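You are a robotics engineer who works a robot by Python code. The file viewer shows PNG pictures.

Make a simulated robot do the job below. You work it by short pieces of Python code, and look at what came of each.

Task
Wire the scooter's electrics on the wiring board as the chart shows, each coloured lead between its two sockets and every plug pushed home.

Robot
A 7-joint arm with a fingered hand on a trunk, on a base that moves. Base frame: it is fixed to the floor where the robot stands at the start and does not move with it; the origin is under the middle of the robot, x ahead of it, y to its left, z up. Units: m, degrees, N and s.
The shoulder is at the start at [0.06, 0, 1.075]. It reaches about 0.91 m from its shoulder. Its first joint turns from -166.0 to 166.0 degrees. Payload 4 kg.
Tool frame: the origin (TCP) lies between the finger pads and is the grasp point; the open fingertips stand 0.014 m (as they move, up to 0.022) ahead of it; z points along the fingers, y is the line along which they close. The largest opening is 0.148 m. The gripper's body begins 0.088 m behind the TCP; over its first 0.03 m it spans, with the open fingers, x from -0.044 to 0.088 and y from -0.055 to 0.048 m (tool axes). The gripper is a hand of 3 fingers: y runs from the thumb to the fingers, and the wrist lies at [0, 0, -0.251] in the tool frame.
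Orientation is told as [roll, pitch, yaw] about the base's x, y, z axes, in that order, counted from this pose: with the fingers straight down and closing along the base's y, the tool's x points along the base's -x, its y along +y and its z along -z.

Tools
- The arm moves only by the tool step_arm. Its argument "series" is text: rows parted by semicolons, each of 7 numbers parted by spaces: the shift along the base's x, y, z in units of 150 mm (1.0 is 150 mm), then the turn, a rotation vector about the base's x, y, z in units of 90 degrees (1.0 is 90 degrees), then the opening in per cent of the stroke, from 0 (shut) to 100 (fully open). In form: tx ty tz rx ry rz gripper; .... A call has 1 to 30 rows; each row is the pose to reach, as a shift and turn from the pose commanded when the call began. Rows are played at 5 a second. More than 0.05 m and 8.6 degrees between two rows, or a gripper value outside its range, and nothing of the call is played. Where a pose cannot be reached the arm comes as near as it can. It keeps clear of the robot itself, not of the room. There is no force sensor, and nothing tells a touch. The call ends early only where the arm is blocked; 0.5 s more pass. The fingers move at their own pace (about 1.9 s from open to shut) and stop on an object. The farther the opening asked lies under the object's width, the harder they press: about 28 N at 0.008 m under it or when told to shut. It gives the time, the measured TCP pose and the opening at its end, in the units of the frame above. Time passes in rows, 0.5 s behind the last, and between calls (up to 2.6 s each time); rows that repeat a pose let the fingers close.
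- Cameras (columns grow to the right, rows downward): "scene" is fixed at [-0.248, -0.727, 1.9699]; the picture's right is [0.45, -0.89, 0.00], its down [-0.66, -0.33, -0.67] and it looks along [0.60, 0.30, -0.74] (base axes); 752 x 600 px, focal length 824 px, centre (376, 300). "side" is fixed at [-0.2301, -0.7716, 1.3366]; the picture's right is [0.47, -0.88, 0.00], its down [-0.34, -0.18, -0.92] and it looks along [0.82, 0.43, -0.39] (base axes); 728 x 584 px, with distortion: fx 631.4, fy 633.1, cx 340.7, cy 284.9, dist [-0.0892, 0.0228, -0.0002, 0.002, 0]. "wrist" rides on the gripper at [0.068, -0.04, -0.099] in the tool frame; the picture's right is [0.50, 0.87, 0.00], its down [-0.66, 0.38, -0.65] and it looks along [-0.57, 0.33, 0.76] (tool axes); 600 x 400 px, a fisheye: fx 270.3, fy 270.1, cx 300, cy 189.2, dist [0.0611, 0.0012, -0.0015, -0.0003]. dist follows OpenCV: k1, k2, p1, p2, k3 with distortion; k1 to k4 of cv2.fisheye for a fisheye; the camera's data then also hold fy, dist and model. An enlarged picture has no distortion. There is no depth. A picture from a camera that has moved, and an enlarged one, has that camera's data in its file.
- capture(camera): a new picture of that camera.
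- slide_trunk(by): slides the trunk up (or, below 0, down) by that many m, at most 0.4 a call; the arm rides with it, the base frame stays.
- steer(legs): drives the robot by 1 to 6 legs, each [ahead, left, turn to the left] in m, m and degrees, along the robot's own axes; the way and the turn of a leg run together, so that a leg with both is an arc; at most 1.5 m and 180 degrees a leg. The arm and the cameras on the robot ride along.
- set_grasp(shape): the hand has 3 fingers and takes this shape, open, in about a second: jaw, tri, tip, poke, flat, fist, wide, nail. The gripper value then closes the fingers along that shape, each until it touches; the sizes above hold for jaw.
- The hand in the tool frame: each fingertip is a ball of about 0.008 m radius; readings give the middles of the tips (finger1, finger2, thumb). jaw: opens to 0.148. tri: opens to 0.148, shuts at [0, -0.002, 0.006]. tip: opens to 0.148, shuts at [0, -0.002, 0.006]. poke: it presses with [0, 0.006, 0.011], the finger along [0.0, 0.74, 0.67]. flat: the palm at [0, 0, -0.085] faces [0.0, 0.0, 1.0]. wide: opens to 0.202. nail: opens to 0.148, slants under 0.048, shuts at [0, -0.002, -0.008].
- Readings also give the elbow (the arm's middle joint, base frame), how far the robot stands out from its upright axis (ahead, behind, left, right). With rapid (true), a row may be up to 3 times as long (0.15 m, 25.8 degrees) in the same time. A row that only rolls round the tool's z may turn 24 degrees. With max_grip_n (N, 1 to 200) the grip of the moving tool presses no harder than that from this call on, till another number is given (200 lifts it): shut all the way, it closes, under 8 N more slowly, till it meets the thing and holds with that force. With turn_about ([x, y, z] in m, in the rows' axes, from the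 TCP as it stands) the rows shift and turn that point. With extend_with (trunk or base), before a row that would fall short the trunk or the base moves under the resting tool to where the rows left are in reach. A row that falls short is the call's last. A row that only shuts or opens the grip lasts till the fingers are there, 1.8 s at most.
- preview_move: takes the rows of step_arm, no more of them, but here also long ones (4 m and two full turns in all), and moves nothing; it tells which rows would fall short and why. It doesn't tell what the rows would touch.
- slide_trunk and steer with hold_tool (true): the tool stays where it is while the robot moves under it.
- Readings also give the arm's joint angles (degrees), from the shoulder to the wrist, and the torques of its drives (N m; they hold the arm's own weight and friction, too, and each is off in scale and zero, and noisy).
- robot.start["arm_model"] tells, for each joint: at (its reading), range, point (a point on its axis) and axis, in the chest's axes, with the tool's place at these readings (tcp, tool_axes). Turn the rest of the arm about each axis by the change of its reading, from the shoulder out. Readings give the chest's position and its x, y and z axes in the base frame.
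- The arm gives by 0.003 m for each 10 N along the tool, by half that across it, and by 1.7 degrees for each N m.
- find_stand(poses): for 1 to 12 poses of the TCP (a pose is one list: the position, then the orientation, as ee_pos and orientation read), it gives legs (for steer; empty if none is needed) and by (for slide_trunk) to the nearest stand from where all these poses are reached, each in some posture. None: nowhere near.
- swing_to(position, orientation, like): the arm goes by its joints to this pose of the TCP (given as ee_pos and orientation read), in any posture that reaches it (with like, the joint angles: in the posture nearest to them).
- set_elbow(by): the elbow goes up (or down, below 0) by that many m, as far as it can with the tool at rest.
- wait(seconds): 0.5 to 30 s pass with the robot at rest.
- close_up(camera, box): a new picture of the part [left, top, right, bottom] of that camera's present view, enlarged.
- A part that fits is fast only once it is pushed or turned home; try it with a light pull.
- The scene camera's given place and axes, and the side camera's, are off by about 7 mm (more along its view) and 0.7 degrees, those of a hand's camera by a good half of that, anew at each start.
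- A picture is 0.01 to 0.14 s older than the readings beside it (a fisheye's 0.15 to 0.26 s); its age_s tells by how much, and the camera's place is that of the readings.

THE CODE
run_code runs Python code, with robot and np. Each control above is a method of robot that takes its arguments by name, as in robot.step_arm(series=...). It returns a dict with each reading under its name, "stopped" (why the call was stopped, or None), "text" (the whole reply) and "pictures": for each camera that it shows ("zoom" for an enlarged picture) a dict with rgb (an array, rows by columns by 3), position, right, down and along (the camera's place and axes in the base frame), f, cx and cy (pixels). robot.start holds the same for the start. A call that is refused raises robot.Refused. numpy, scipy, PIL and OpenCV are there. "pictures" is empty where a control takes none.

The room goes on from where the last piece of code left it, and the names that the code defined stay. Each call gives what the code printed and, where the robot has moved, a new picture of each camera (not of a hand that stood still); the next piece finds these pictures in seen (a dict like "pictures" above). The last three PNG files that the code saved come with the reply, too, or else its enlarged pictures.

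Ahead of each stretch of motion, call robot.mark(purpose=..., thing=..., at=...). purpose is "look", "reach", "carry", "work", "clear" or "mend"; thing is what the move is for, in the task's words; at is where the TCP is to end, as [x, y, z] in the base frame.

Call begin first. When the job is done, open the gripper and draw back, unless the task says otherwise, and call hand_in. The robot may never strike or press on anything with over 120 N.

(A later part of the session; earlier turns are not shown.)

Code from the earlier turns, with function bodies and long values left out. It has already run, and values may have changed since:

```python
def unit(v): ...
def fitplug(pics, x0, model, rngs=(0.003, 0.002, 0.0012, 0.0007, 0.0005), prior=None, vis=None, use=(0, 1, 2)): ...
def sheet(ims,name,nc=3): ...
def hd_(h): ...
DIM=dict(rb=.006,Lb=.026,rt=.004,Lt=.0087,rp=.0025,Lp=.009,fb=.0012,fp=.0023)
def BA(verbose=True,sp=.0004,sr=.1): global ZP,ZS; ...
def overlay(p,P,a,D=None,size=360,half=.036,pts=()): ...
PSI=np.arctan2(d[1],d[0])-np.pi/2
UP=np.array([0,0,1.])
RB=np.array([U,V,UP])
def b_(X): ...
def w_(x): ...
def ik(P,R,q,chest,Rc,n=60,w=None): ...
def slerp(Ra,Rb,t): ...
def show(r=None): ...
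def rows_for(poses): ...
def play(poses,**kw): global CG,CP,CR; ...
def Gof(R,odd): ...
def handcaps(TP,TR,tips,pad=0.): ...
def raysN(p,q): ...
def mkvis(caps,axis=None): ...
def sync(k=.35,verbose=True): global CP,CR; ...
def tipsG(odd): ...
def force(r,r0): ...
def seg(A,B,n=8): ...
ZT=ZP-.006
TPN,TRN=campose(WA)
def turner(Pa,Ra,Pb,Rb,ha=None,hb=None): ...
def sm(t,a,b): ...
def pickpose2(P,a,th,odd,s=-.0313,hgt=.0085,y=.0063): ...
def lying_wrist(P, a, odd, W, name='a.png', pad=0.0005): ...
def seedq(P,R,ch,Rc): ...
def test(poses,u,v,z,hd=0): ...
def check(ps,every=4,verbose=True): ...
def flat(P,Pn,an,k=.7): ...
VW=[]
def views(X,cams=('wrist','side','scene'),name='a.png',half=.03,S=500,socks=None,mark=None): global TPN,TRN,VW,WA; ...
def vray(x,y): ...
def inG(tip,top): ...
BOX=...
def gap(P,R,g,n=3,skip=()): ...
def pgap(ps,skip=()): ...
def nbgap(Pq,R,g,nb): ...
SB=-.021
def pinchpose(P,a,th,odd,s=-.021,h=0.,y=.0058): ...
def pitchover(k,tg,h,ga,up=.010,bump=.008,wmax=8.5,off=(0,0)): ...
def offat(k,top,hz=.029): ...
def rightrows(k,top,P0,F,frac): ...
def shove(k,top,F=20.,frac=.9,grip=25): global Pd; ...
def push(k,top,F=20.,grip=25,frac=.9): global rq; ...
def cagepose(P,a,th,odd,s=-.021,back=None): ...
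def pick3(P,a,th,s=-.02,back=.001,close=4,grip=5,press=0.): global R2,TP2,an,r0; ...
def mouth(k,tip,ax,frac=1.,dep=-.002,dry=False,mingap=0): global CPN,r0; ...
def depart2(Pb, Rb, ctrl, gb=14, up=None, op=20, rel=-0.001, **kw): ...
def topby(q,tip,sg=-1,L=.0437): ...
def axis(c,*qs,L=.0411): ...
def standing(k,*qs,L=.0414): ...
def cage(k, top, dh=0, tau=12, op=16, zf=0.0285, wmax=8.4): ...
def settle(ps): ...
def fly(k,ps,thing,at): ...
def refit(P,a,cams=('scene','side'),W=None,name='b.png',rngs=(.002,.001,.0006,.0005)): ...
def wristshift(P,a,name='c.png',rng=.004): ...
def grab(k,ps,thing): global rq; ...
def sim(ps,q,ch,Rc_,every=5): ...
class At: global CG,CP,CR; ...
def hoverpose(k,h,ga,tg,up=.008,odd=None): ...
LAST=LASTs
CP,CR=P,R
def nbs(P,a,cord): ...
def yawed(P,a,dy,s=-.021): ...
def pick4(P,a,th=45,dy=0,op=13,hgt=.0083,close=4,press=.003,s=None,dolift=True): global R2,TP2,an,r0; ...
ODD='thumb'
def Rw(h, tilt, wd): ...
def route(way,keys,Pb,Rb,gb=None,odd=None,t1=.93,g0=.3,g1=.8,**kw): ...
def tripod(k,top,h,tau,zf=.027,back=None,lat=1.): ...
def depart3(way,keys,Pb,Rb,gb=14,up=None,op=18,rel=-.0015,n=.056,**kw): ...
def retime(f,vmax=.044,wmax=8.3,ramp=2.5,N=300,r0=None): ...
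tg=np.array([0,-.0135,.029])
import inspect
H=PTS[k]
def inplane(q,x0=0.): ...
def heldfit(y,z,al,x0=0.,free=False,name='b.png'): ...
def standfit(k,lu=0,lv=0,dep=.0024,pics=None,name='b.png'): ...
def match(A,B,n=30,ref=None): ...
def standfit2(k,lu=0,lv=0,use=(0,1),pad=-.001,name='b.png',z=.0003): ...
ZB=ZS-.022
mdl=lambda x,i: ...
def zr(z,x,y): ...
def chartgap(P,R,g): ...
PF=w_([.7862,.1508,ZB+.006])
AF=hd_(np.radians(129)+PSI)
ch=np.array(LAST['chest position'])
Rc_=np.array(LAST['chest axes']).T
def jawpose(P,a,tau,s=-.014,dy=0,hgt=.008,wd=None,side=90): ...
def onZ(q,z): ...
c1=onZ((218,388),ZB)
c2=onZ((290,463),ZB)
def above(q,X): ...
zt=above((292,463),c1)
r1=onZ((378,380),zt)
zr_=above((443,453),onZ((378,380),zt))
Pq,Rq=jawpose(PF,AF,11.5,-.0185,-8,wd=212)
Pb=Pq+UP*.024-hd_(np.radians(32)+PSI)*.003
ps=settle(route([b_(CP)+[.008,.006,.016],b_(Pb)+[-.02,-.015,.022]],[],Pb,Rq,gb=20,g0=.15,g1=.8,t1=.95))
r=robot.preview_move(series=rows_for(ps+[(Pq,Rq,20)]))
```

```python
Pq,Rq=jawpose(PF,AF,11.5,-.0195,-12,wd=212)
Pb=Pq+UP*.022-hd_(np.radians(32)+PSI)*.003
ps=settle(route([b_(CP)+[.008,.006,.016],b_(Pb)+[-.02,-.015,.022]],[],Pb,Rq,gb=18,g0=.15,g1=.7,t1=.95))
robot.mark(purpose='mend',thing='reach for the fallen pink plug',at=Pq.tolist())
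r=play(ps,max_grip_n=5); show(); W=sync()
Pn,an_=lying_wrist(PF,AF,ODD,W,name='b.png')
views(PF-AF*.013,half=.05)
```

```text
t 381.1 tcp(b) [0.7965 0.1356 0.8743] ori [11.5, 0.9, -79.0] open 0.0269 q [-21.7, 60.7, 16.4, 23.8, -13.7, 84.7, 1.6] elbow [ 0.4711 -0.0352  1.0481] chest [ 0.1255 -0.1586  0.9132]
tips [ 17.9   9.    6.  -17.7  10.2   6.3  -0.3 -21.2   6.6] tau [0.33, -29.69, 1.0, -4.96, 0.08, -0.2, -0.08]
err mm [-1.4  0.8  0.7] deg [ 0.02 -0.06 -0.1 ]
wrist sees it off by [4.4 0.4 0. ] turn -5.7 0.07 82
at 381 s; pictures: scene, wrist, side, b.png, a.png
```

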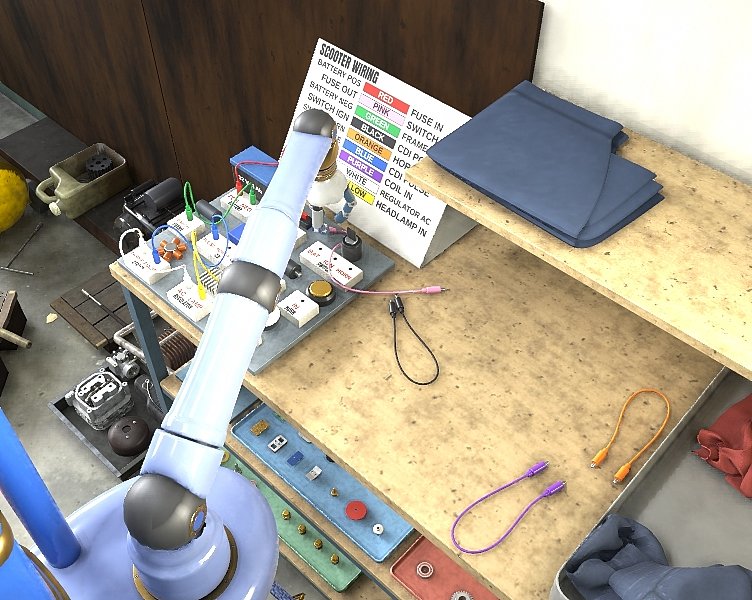

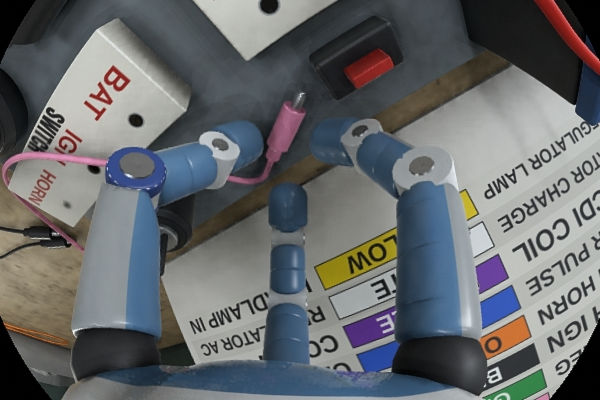

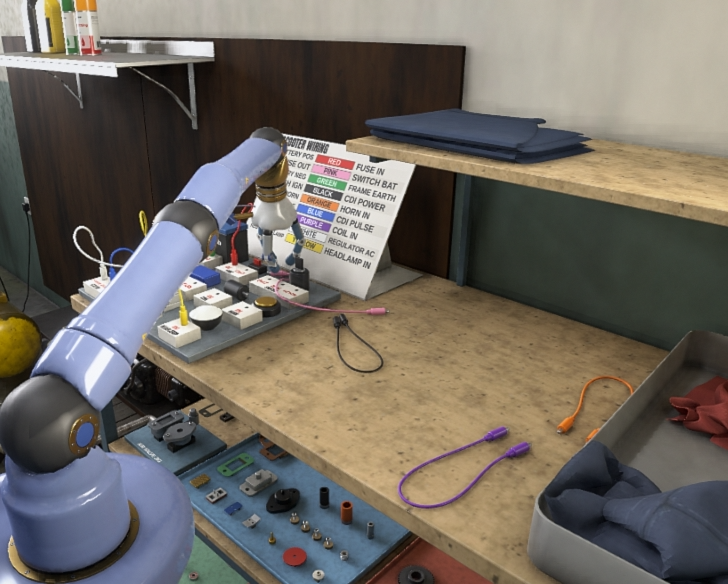

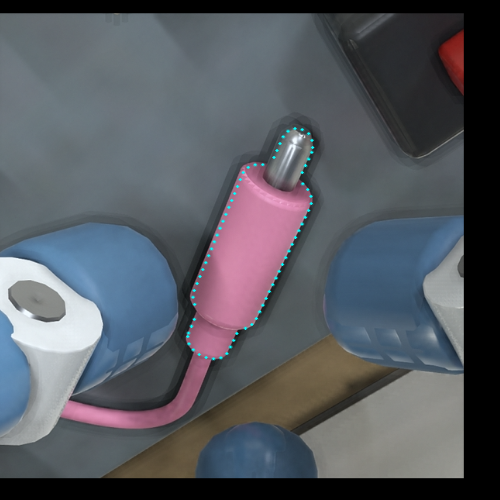

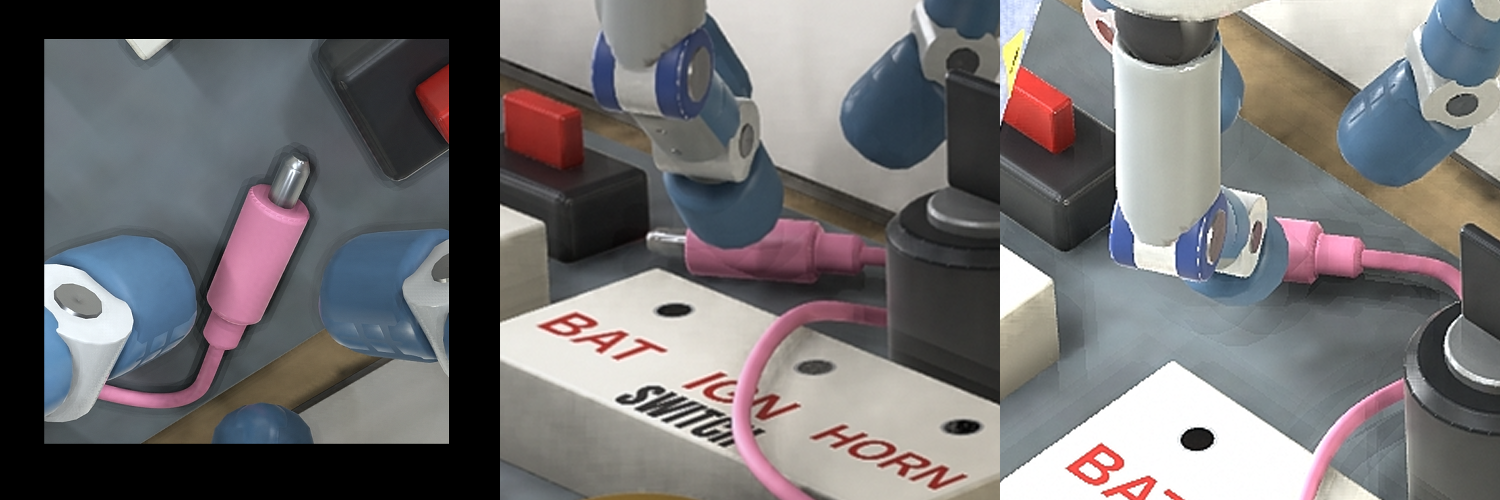

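```python
pics=[v[0] for v in VW]; vis=mkvis(handcaps(TPN,TRN,LAST['fingertips'],.002))
mdl=lambda x,i:(x[:3],hd_(x[3]),DIM)
x,m,n,E=fitplug(pics,np.r_[Pn+(TPN-CP),np.arctan2(an_[1],an_[0])],mdl,rngs=(.002,.001,.0005),vis=vis); P_,a_,_=mdl(x,0)
print(b_(P_),np.degrees(x[3]-PSI),m,n,b_(Pn),b_(TPN-CP))
sheet([overlay(p,P_,a_,size=500,half=.035) for p in pics],'b.png',3)
Pm=.5*(Pn+P_-(TPN-CP)); Pm[2]=ZB+.006
for dy in (-4,-8):
    Pq,Rq=jawpose(Pm,a_,11.5,-.0185,dy,wd=212)
    q,e,el=ik(Pq,Rq,LAST['joint angles'],ch,Rc_,80); print(dy,gap(Pq,Rq,18,n=4,skip=('chart','board')),chartgap(Pq,Rq,18),np.round(q).astype(int),round(e,4),nbgap(Pq,Rq,18,nbs(Pm,a_,(.818,.105))))
```

```text
[0.7895 0.1523 0.8408] 123.3101543611972 0.153059454695114 208 [0.7906 0.1512 0.8415] [-0.0012  0.0006  0.0006]
-4 [('fuse', 1), ('fusered', 2), ('bSW', 4), ('bFUSE', 27)] 27 [-21  62  17  25 -14  82  -1] 0.0 ([2.2, 2.1, 4.3], 14.3)
-8 [('fuse', 2), ('bSW', 3), ('fusered', 4), ('bFUSE', 24)] 28 [-21  62  16  25 -14  82   3] 0.0 ([3.4, 1.0, 3.2], 14.3)
at 381 s; pictures: b.png
```

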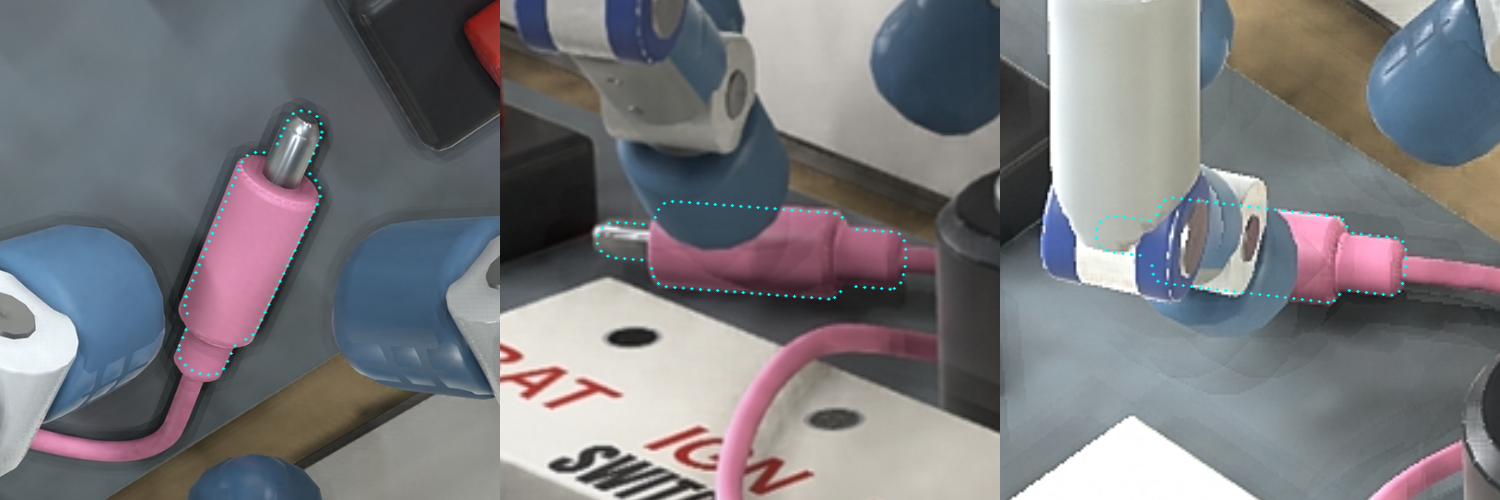

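```python
Pq,Rq=jawpose(Pm,a_,11.5,-.018,-4,hgt=.0072,wd=212); P0=CP.copy(); r0=LAST
ps=[(Pq+UP*.012+(P0-Pq)*[.2,.2,0],slerp(CR,Rq,.8),18),(Pq+UP*.004,Rq,18),(Pq+UP*.0005,Rq,18),(Pq,Rq,18),(Pq,Rq,3),(Pq-UP*.0015,Rq,3)]
r=play(ps,max_grip_n=5); print('tcp-cmd',np.round(b_(np.array(r['ee_pos'])-CP)*1000,1),'F',force(r,r0),'tips',tipsG(ODD),'open',r['opening'])
views(Pm-a_*.015,half=.04)
```

```text
tcp-cmd [-1.   0.6  3.2] F [-1.6 -1.2  8.1] tips [[10.5, 6.7, 4.2], [-9.6, 6.7, 4.3], [-0.2, -13.5, 4.5]] open 0.0163
at 383 s; pictures: scene, wrist, side, a.png
```

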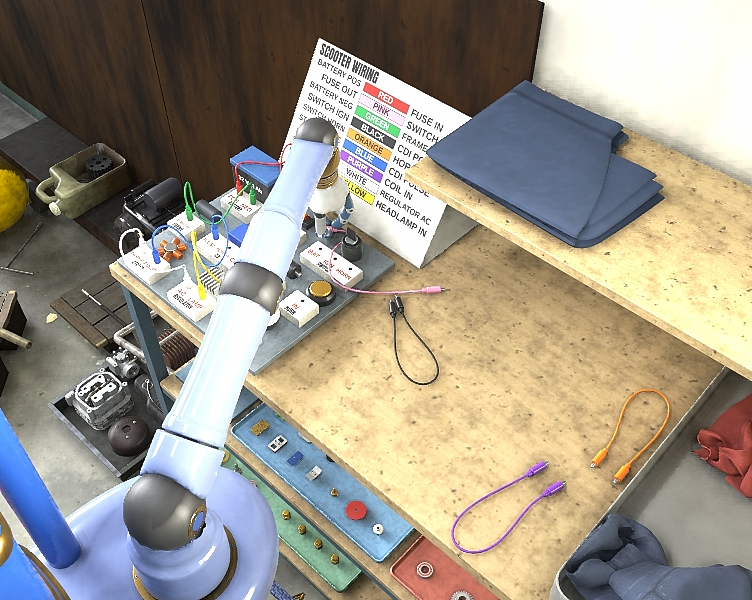

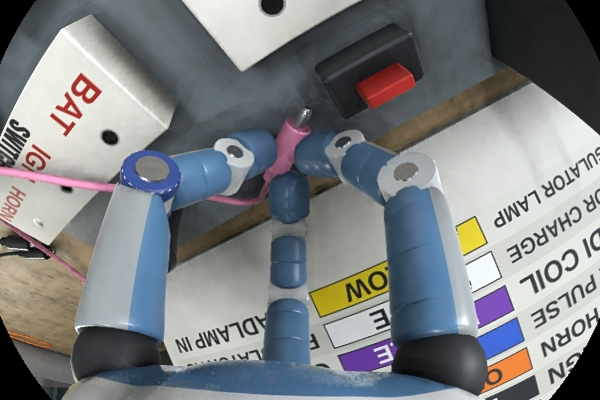

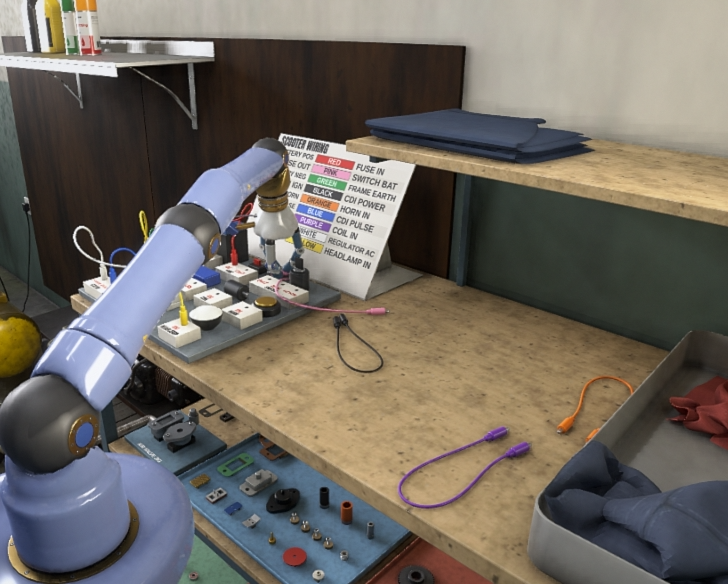

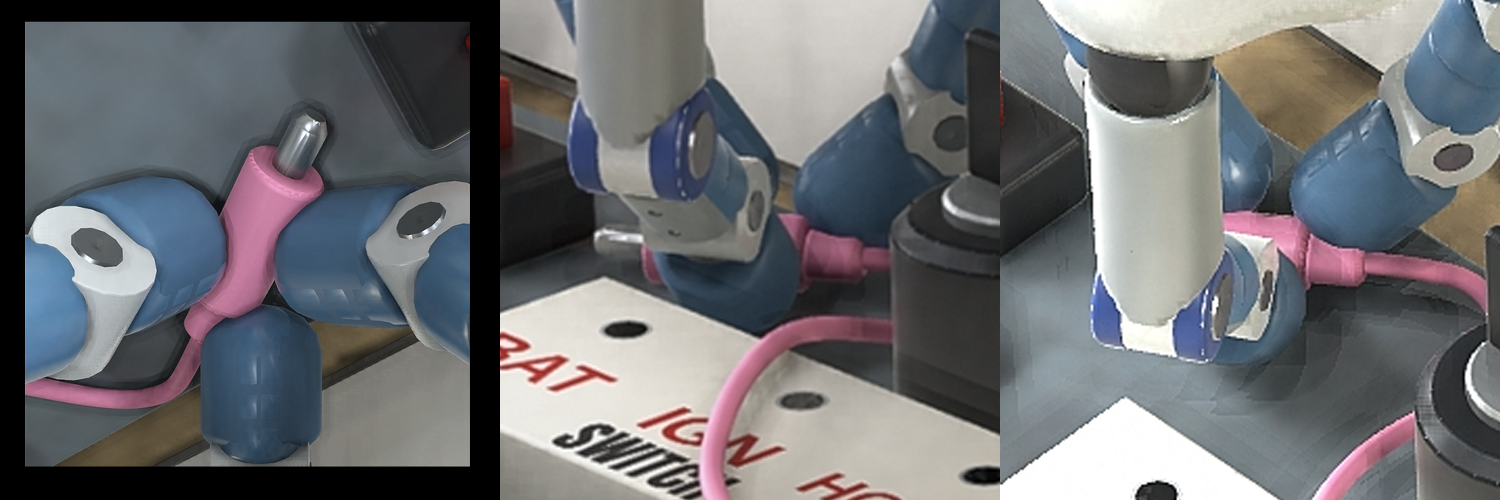

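```python
robot.mark(purpose='mend',thing='lift the fallen pink plug out onto the bench',at=(Pq+UP*.02).tolist())
r=play([(Pq+UP*z,Rq,3) for z in (.001,.005,.011,.018)]); print(tipsG(ODD),r['opening'])
views(Pm-a_*.015+UP*.012,half=.04)
```

```text
[[9.7, 6.6, 5.0], [-10.0, 6.3, 4.6], [-0.2, -13.5, 4.5]] 0.0145
at 385 s; pictures: scene, wrist, side, a.png
```

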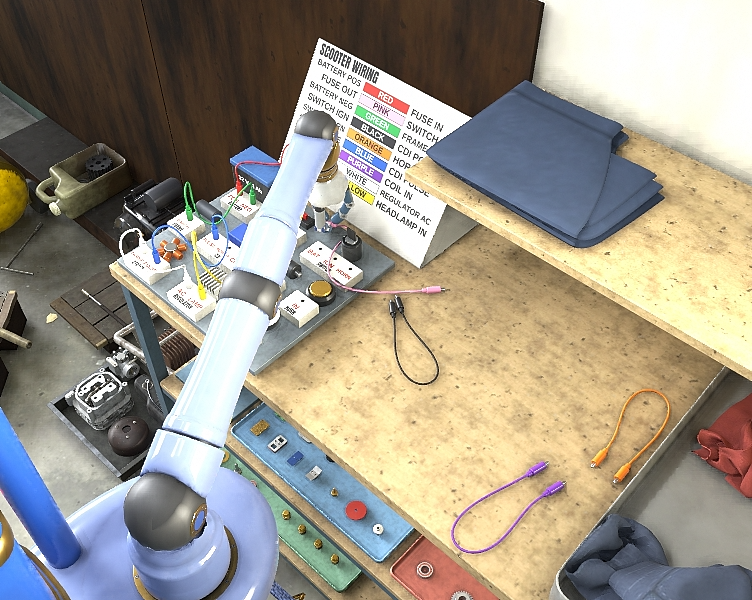

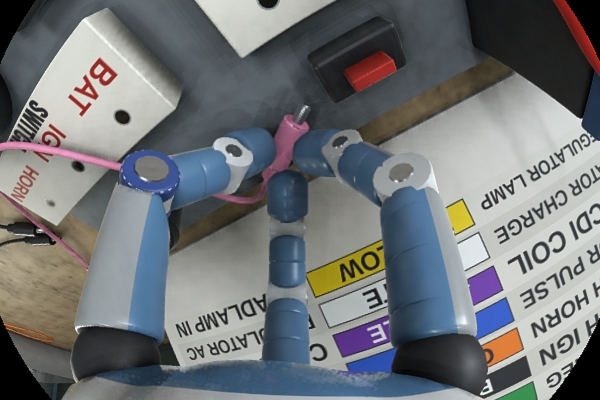

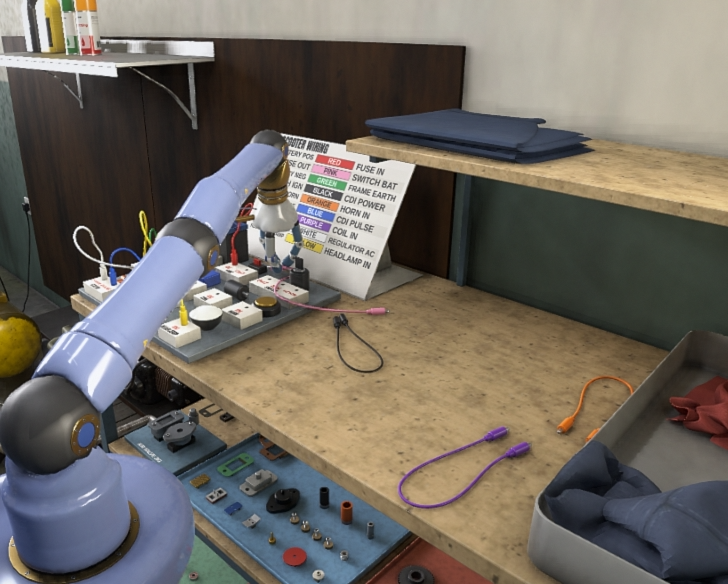

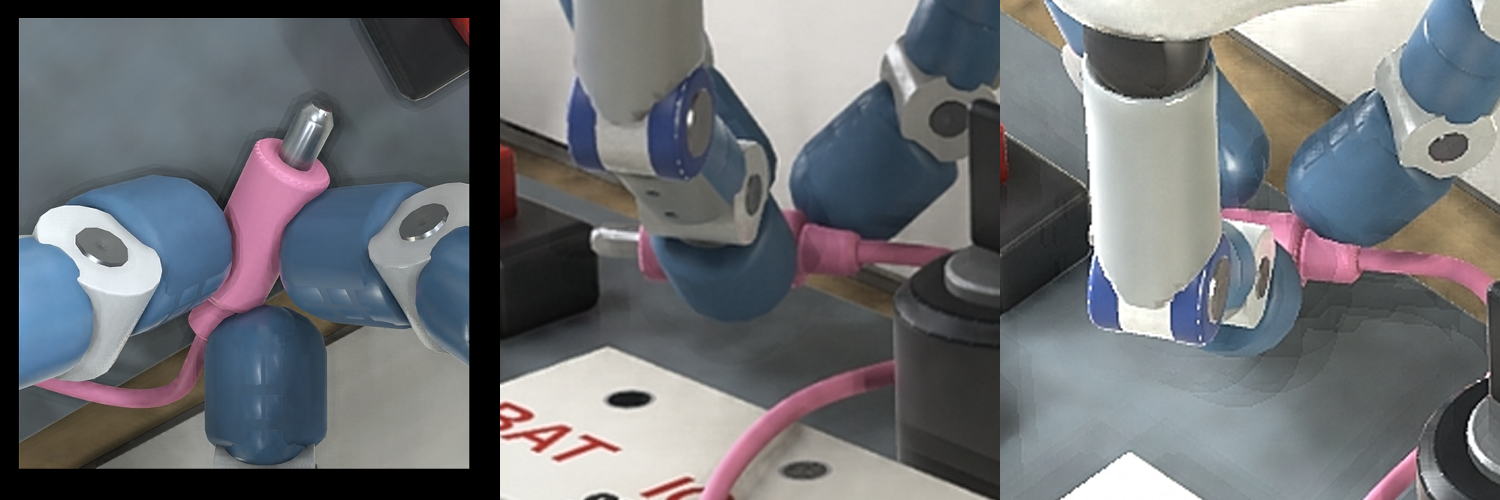

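```python
Rl=Rw(291,3,291); Pl=w_([.565,-.125,ZP+.001])-Rl@np.array([0,-.0035,.0105])
ps=route([(.792,.131,.888),(.74,.10,.915),(.665,.02,.918),(.595,-.08,.888),b_(Pl)+[.003,.005,.018]],[(.2,209,11,210),(.45,218,8,215),(.75,270,4,260)],Pl,Rl,t1=.93,vmax=.036,wmax=7.5)
check(ps,3); pgap(ps)
Al=hd_(np.radians(205)+PSI); PL=w_([.565,-.125,ZP])+Al*.018
Pq2,Rq2=pickpose2(PL,Al,44,ODD,s=SB,hgt=.0083)
test({'pick':(Pq2,Rq2),**{str(h):hoverpose('SBAT',h,44,tg) for h in (150,160,170,180)}},.1255,-.159,.914); print(gap(Pq2,Rq2,13))
for h in (140,150,160,170,180):
    P,R=hoverpose('SBAT',h,44,tg); print(h,gap(P-UP*.011,R,4,n=4),gap(P-UP*.011,R,13,n=2))
```

```text
2 [-19  45  13  46  -9  78   0] [0.76  0.113 0.908] 0.129
   5 [-10  26  16  77  -6  70 -11] [0.682 0.043 0.92 ] 0.104
   8 [ -1  19  20  88  -4  68 -36] [ 0.645 -0.008  0.913] 0.09
   11 [  6  16  23  95  -3  68 -62] [ 0.621 -0.042  0.904] 0.09
   14 [ 13  12  24 103  -2  65 -90] [ 0.592 -0.085  0.885] 0.106
   17 [  17   11   24  113   -2   58 -104] [ 0.564 -0.121  0.842] 0.133
   18 [  18   11   23  114   -2   57 -104] [ 0.564 -0.122  0.837] 0.134
rows 19 ik err 0.0005 shelf gap 0.089 joint margin 12 lowest [38, 55, 71, 80, 84, 84, 82, 79, 77, 74, 72, 68, 63, 57, 50, 39, 22, 7, 1]
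least gap ('fusered', 21) at row 0 of 19 [21, 31, 24, 26, 41, 47, 45, 44, 43, 40, 40, 43, 50, 57, 61, 65, 68, 67, 66]
  pick       [-15  42  -6  78  -7 103 -15] 0.0 shelf 0.066
  150        [-55  35 -21  81 -37  55  88] 0.0 shelf 0.242
  160        [-56  30 -22  89 -38  45  82] 0.0 shelf 0.234
  170        [-56  26 -23  96 -39  35  75] 0.0 shelf 0.224
  180        [-53  22 -23 101 -36  25  63] 0.0 shelf 0.211
[('board', 33), ('bHORN', 47), ('horn', 61)]
140 [('bSW', 7), ('coil', 7), ('bFUSE', 17), ('board', 29)] [('bSW', 3), ('coil', 4)]
150 [('coil', 6), ('bSW', 7), ('bFUSE', 24), ('board', 29)] [('coil', 2), ('bSW', 3)]
160 [('coil', 6), ('bSW', 7), ('board', 29), ('bFUSE', 32)] [('coil', 2), ('bSW', 3)]
170 [('coil', 5), ('bSW', 7), ('board', 29), ('bCOIL', 30)] [('coil', 1), ('bSW', 3)]
180 [('coil', 5), ('bSW', 7), ('keybody', 28), ('board', 29)] [('coil', 1), ('bSW', 3)]
at 385 s; pictures: none, as the robot has not moved
```

```python
robot.mark(purpose='mend',thing='lay the fallen pink plug on the bench to pick it anew',at=Pl.tolist())
r=play(ps); show()
views(PL-Al*.018,half=.04)
```

```text
t 388.9 tcp(b) [ 0.5641 -0.1228  0.8396] ori [2.8, 0.0, 4.9] open 0.0141 q [19.9, 11.0, 26.2, 113.9, -2.5, 56.8, -103.5] elbow [ 0.2849 -0.1762  1.2383] chest [ 0.1259 -0.1599  0.9147]
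tips [  9.4   6.5   3.5  -8.7   5.1   3.4   0.  -12.    3.4] tau [-0.35, -10.6, 0.3, -3.9, -0.06, 0.25, 0.0]
at 389 s; pictures: scene, wrist, side, a.png
```

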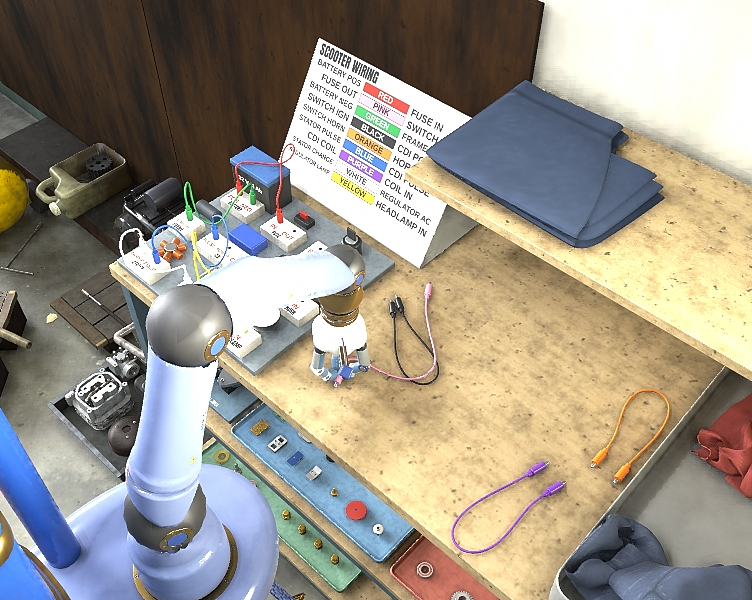

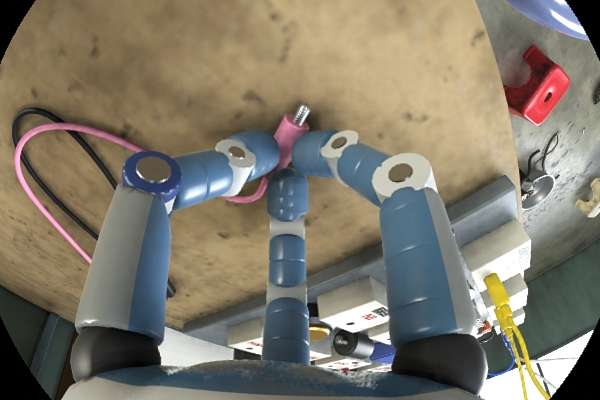

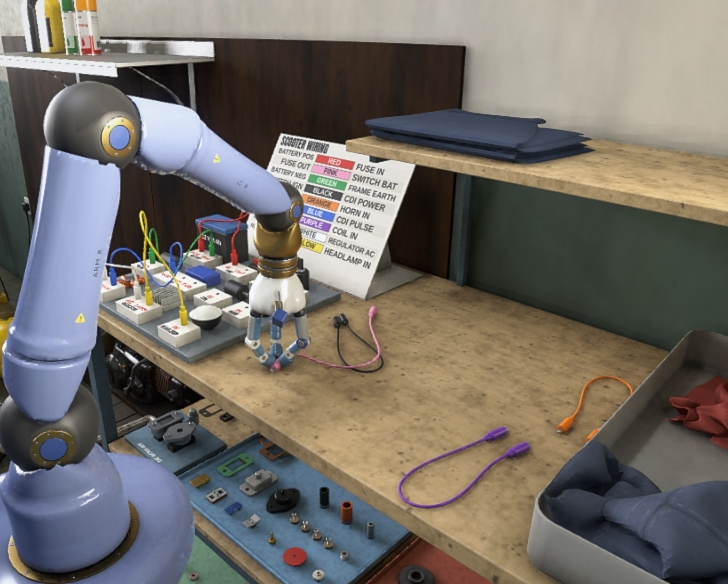

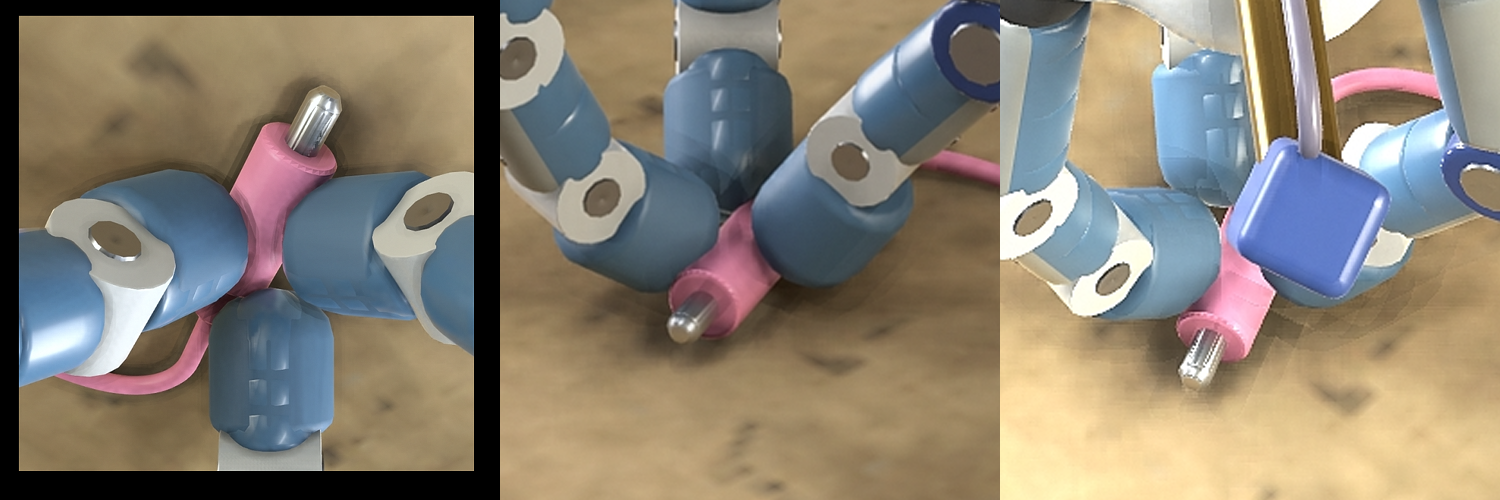

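```python
pics=[v[0] for v in VW]; vis=mkvis(handcaps(TPN,TRN,LAST['fingertips'],.002))
mdl=lambda x,i:(x[:3],hd_(x[3])*np.cos(x[4])+UP*np.sin(x[4]),DIM)
x,m,n,E=fitplug(pics,np.r_[PL+UP*.002,np.arctan2(Al[1],Al[0]),0],mdl,rngs=(.003,.002,.001,.0005),vis=vis); P_,a_,_=mdl(x,0)
print(b_(P_),np.degrees(x[3]-PSI),np.degrees(x[4]),m,n)
PL=np.r_[P_[:2],ZP]; Al=unit(a_*[1,1,0])
Pq,Rq=pickpose2(PL,Al,44,ODD,s=SB,hgt=.0083); Pb=Pq+UP*.024-Al*.004
pre=[(CP.copy(),CR,15),(CP+UP*.005,CR,15)]
with At(CP+UP*.005,CR,15): ps=route([b_(CP)+[.002,.001,.016],b_(Pb)+[0,0,.007]],[],Pb,Rq,gb=13,t1=.97,r0=1.2)
ps=settle(pre+ps); check(ps,3); pgap(ps); print([nbgap(*p,nbs(PL,Al,(.60,-.12)))[0][0] for p in ps])
```

```text
[ 0.5466 -0.1344  0.8263] -155.87988772550668 1.869515679574506 0.13913782481150602 136
   2 [  19   12   26  112   -3   59 -100] [ 0.564 -0.122  0.842] 0.128
   5 [ 12  18  23 103  -8  72 -74] [ 0.564 -0.121  0.847] 0.089
   8 [  6  25  19  94 -11  84 -51] [ 0.565 -0.121  0.851] 0.055
   11 [ -1  32  14  85 -12  96 -30] [ 0.566 -0.121  0.858] 0.035
   14 [ -7  38   7  77 -11 107 -14] [ 0.568 -0.124  0.867] 0.036
   17 [ -9  40   2  76 -10 107 -11] [ 0.569 -0.124  0.86 ] 0.045
rows 18 ik err 0.0 shelf gap 0.034 joint margin 7 lowest [1, 6, 6, 7, 7, 8, 8, 9, 10, 11, 13, 15, 18, 22, 26, 24, 21, 20]
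least gap ('board', 45) at row 16 of 18 [62, 63, 64, 66, 69, 72, 70, 66, 63, 60, 58, 55, 53, 51, 51, 48, 45, 45]
[1.5, 3.7, 3.9, 4.6, 5.2, 4.4, 3.8, 3.4, 3.4, 3.9, 5.2, 7.4, 10.5, 14.8, 19.4, 17.9, 14.9, 14.6]
at 389 s; pictures: none, as the robot has not moved
```

```python
Pa,Ra=CP+UP*.006,CR.copy(); T=turner(Pa,Ra,Pb,Rq)
def f(t):
    s=sm(t,.04,1.); P=Pa+(Pb-Pa)*s; P[2]=Pb[2]+.002*np.sin(np.pi*t)+(Pa[2]-Pb[2])*(1-t)**6; return P,T(s,s),15-2*s
ps=settle([(CP.copy(),CR,15),(Pa,CR,15)]+retime(f,vmax=.012,wmax=8.3,r0=1.))
check(ps,4); print([nbgap(*p,nbs(PL,Al,(.60,-.12)))[0][0] for p in ps])
robot.mark(purpose='reach',thing='pink lead plug',at=Pq.tolist())
r=play(ps); show(); W=sync()
P_,a_=refit(PL,Al)
Pn,an_=lying_wrist(np.r_[P_[:2],ZP],unit(a_*[1,1,0]),ODD,W)
```

```text
3 [ 18  13  25 109  -4  64 -94] [ 0.564 -0.122  0.853] 0.117
   7 [  9  22  21  97 -10  81 -61] [ 0.566 -0.123  0.861] 0.063
   11 [  0  32  14  85 -12  96 -31] [ 0.567 -0.124  0.861] 0.031
   15 [ -8  40   5  76 -11 107 -11] [ 0.569 -0.124  0.86 ] 0.044
   17 [ -9  40   3  76 -11 107 -11] [ 0.569 -0.124  0.86 ] 0.045
rows 18 ik err 0.0001 shelf gap 0.031 joint margin 8 lowest [1, 7, 11, 17, 19, 20, 21, 21, 20, 20, 19, 19, 19, 19, 20, 20, 20, 20]
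[1.5, 4.3, 7.2, 11.7, 13.7, 14.1, 13.8, 13.3, 12.6, 12.1, 11.8, 11.8, 12.2, 13.0, 13.8, 14.4, 14.6, 14.6]
t 393.5 tcp(b) [ 0.5696 -0.1248  0.8583] ori [-44.1, -0.4, -81.8] open 0.0195 q [-6.7, 40.5, 7.1, 75.7, -12.4, 107.7, -9.1] elbow [ 0.4297 -0.1245  1.1459] chest [ 0.126  -0.1599  0.9146]
tips [ 16.6   9.2   5.8 -16.5   8.6   6.7  -0.7 -18.5   6. ] tau [0.21, -22.81, 0.4, -4.66, -0.09, 0.88, -0.1]
err mm [ 0.1 -0.  -1.4] deg [-0.33 -0.06  0.06]
front(b) [ 0.5487 -0.135   0.8258] hd -153.9 pitch -0.3 0.14 163
wrist sees it off by [-0.3 -2.3  0. ] turn 0.5 0.08 40
at 393 s; pictures: scene, wrist, side, b.png, a.png
```

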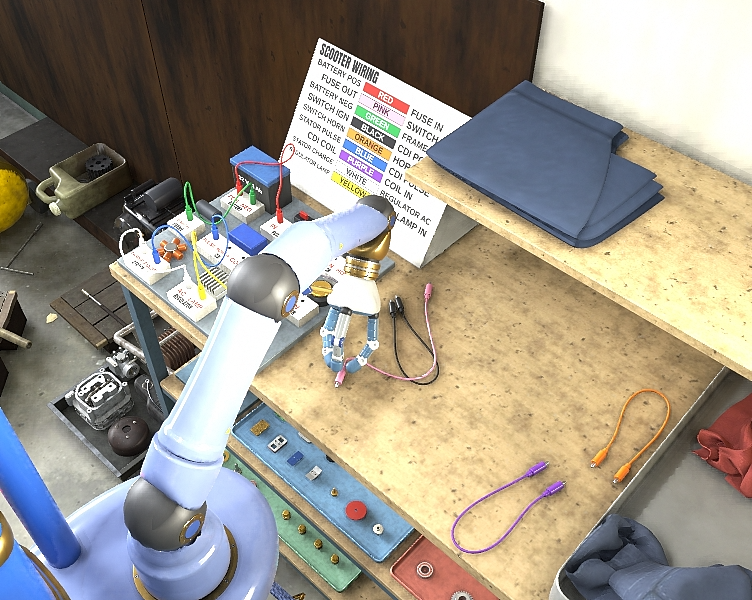

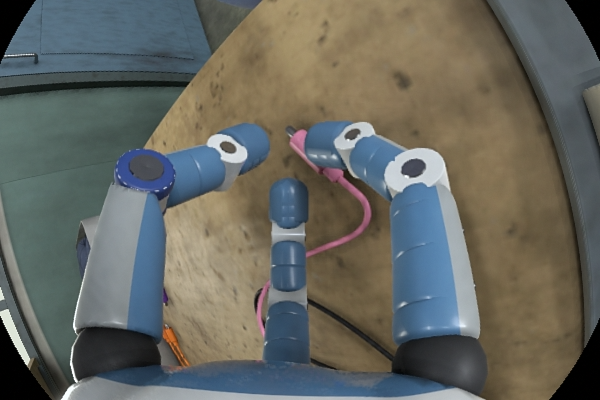

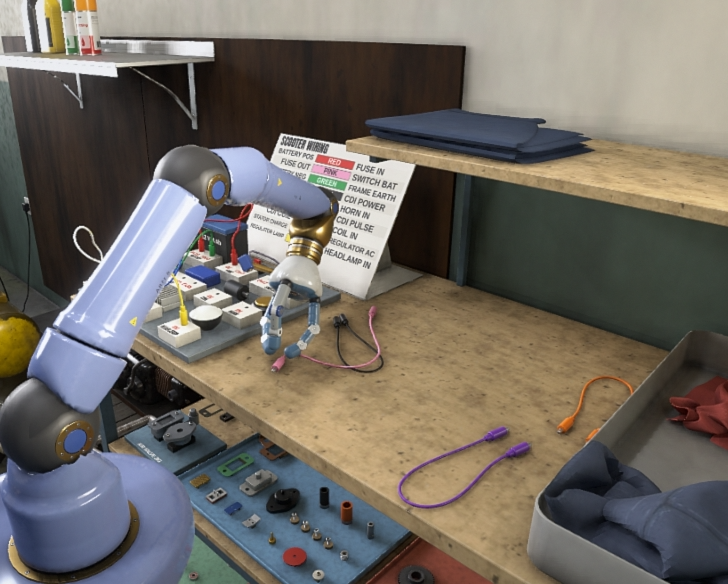

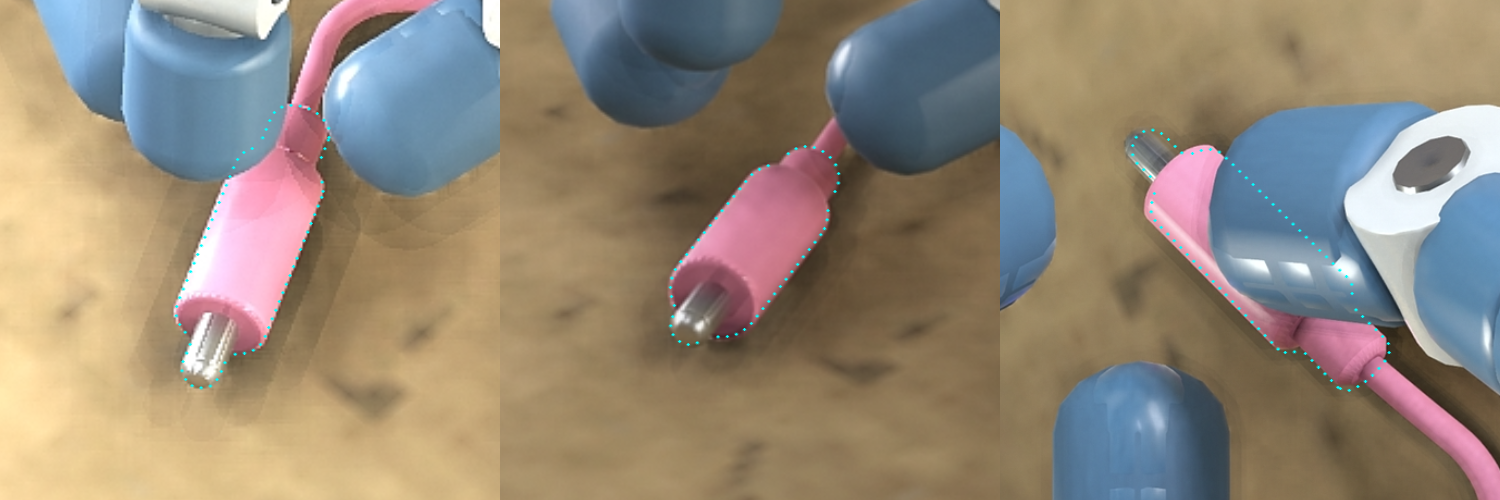

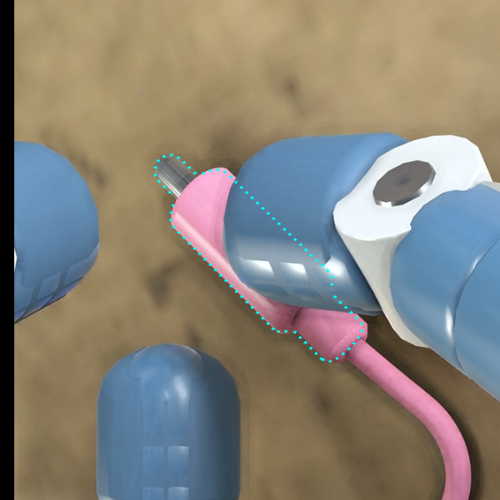

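```python
Pm,am=flat(np.r_[P_[:2],ZP],Pn,an_,k=.55)
def wristpts(W,qs,z):
    d=raysN(W,np.array(qs,float)); o=W['position']; return o+d*((z-o[2])/d[:,2])[:,None]
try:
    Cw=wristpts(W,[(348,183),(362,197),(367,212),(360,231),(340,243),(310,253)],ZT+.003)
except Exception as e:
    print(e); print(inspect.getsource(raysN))
print(np.round(Cw@RB.T,3))
Cs=np.vstack([seg(Cw[i],Cw[i+1]) for i in range(len(Cw)-1)])
for th in (44,41):
    Pq,Rq=pickpose2(Pm,am,th,ODD,s=SB,hgt=.0083); print(th,[nbgap(Pq,Rq,g,[(Cs,.0018)]) for g in (13,5)])
```

```text
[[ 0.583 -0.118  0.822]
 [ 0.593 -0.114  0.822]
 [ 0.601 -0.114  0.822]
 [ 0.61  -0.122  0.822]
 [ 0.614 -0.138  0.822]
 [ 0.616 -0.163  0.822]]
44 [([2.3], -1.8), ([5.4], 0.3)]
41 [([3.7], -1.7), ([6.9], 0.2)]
at 393 s; pictures: none, as the robot has not moved
```

```python
pick4(Pm,am,43,dy=0,op=13)
```

```text
tcp-cmd [ 1.2 -0.   1.2] F [-0.5 -0.5  5.9] tips [[12.0, 5.0, 5.8], [-11.6, 4.0, 3.7], [0.4, -10.7, 4.8]] open 0.0127 sep 23.7
lifted: tips [[12.3, 5.5, 4.4], [-11.8, 4.4, 5.1], [0.0, -9.7, 3.9]] open 0.0117 sep 24.1
at 396 s; pictures: scene, wrist, side, b.png, a.png
```

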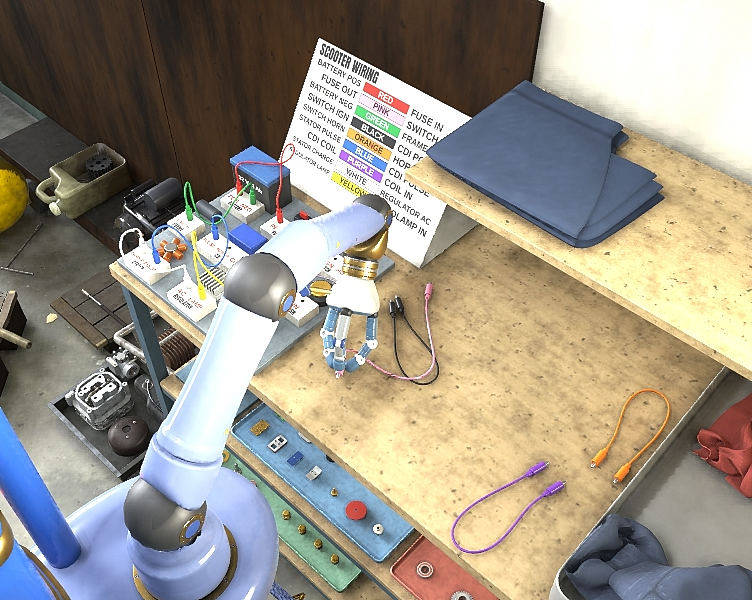

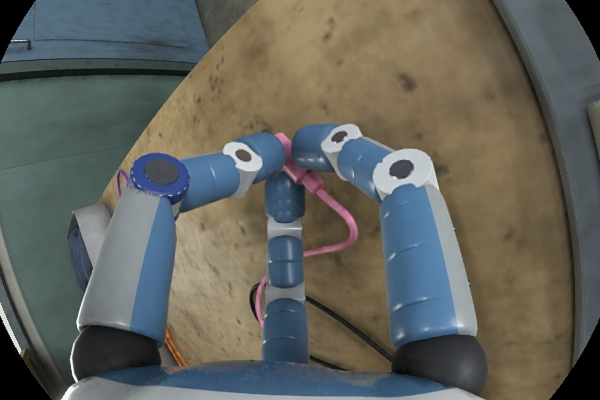

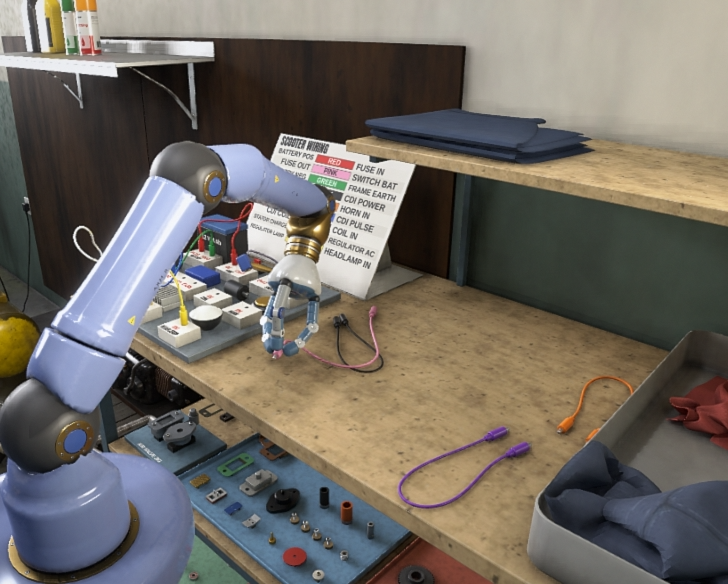

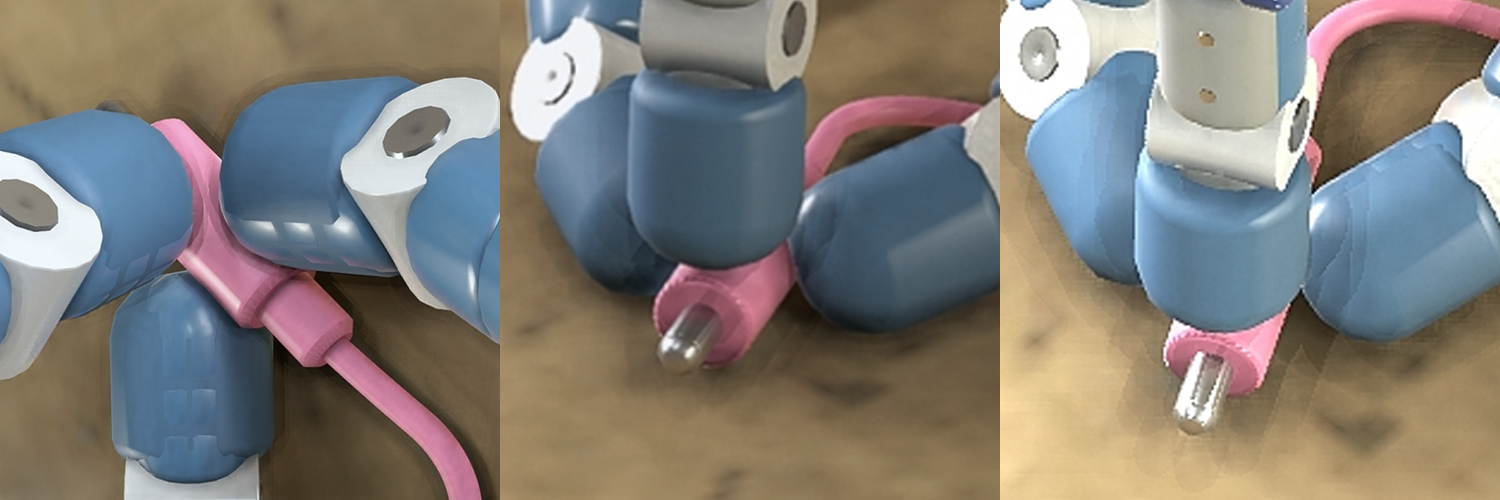

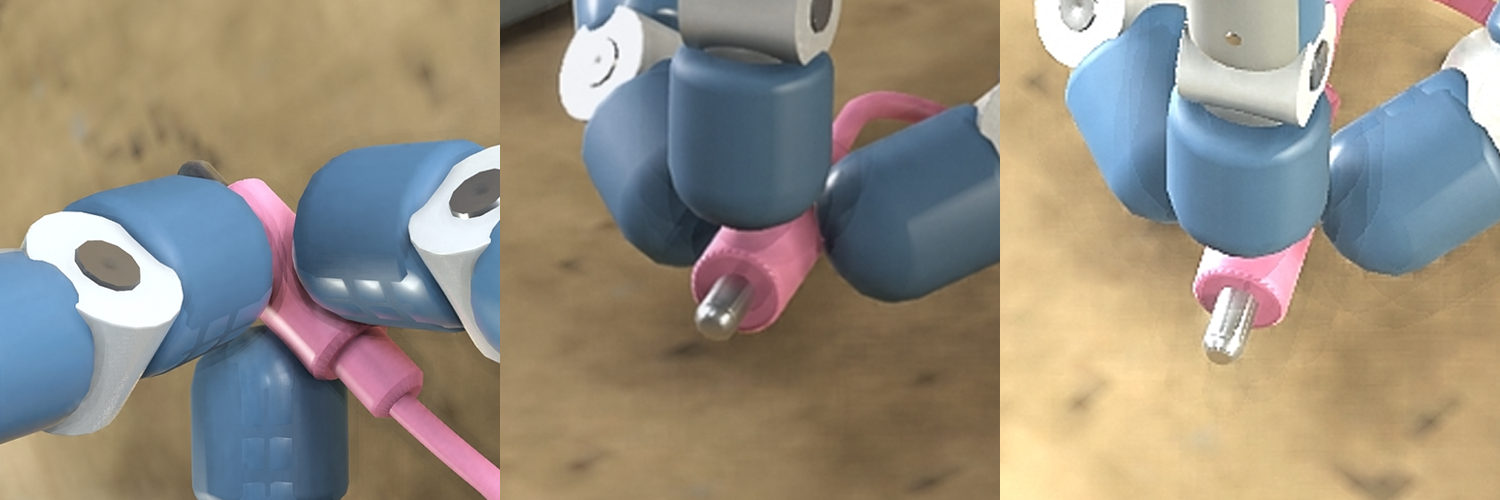

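```python
def heldfit3(t0=(0,-.0135,.028),al=44,use=(0,1,2),name='b.png',pad=.0005):
    G=Gof(TRN,ODD); pics=[VW[i][0] for i in use]; vis=mkvis(handcaps(TPN,TRN,LAST['fingertips'],pad))
    def mdl(x,i):
        a=G@np.array([np.sin(x[4]),-np.sin(x[3])*np.cos(x[4]),np.cos(x[3])*np.cos(x[4])]); return TPN+G@x[:3]-a*.009,a,DIM
    x,m,n,E=fitplug(pics,np.r_[t0,np.radians(al),0],mdl,rngs=(.002,.001,.0007,.0005),vis=vis,prior=lambda x:np.array([x[0]/.002,x[4]/.1])); P,a,_=mdl(x,0)
    print('fit',round(m,2),n,'tip-H',np.round(b_(P+a*.009-H)*1000,1),'lean',np.round(np.degrees(np.arctan(b_(-a)[:2]/-a[2])),1)); tg,al=inG(P+a*.009,P-a*.0347)
    if name: sheet([overlay(v[0],P,a,size=500,half=.03) for v in VW],name,len(VW))
    return P+a*.009,a,tg,al
tip,ax,tg,al=heldfit3()
Pb,Rb=hoverpose('SBAT',172,al,tg)
ps=route([(.585,-.11,.885),(.64,-.03,.925),(.705,.06,.93),tuple(b_(Pb)+[-.006,-.008,.018])],[(.2,204,28,26),(.5,192,3,100),(.75,179,28,170)],Pb,Rb,t1=.95)
ps=settle(ps); check(ps,3); pgap(ps)
```

```text
fit 0.19 136 tip-H [-195.1 -236.9   -9.8] lean [88.  86.3]
tip in hand [ -1.8 -13.3  28.7] alpha 45.4 beta -1.6 len 43.7
   2 [ -9  33   7  74  -9 101  -8] [ 0.598 -0.092  0.9  ] 0.022
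   5 [-13  25   7  78  -6  84   5] [ 0.639 -0.031  0.925] 0.074
   8 [-21  18   5  87 -13  62  26] [0.678 0.02  0.933] 0.127
   11 [-37  18  -3  97 -39  42  64] [0.711 0.072 0.926] 0.187
   14 [-44  24  -8  98 -52  36  83] [0.727 0.1   0.896] 0.225
   15 [-44  24  -8  98 -52  36  83] [0.727 0.101 0.895] 0.226
rows 16 ik err 0.0001 shelf gap 0.022 joint margin 9 lowest [28, 44, 62, 74, 82, 89, 94, 95, 95, 94, 91, 86, 75, 60, 54, 54]
least gap ('coil', 15) at row 14 of 16 [53, 57, 59, 55, 56, 55, 57, 59, 59, 58, 55, 48, 35, 21, 15, 15]
at 396 s; pictures: b.png
```

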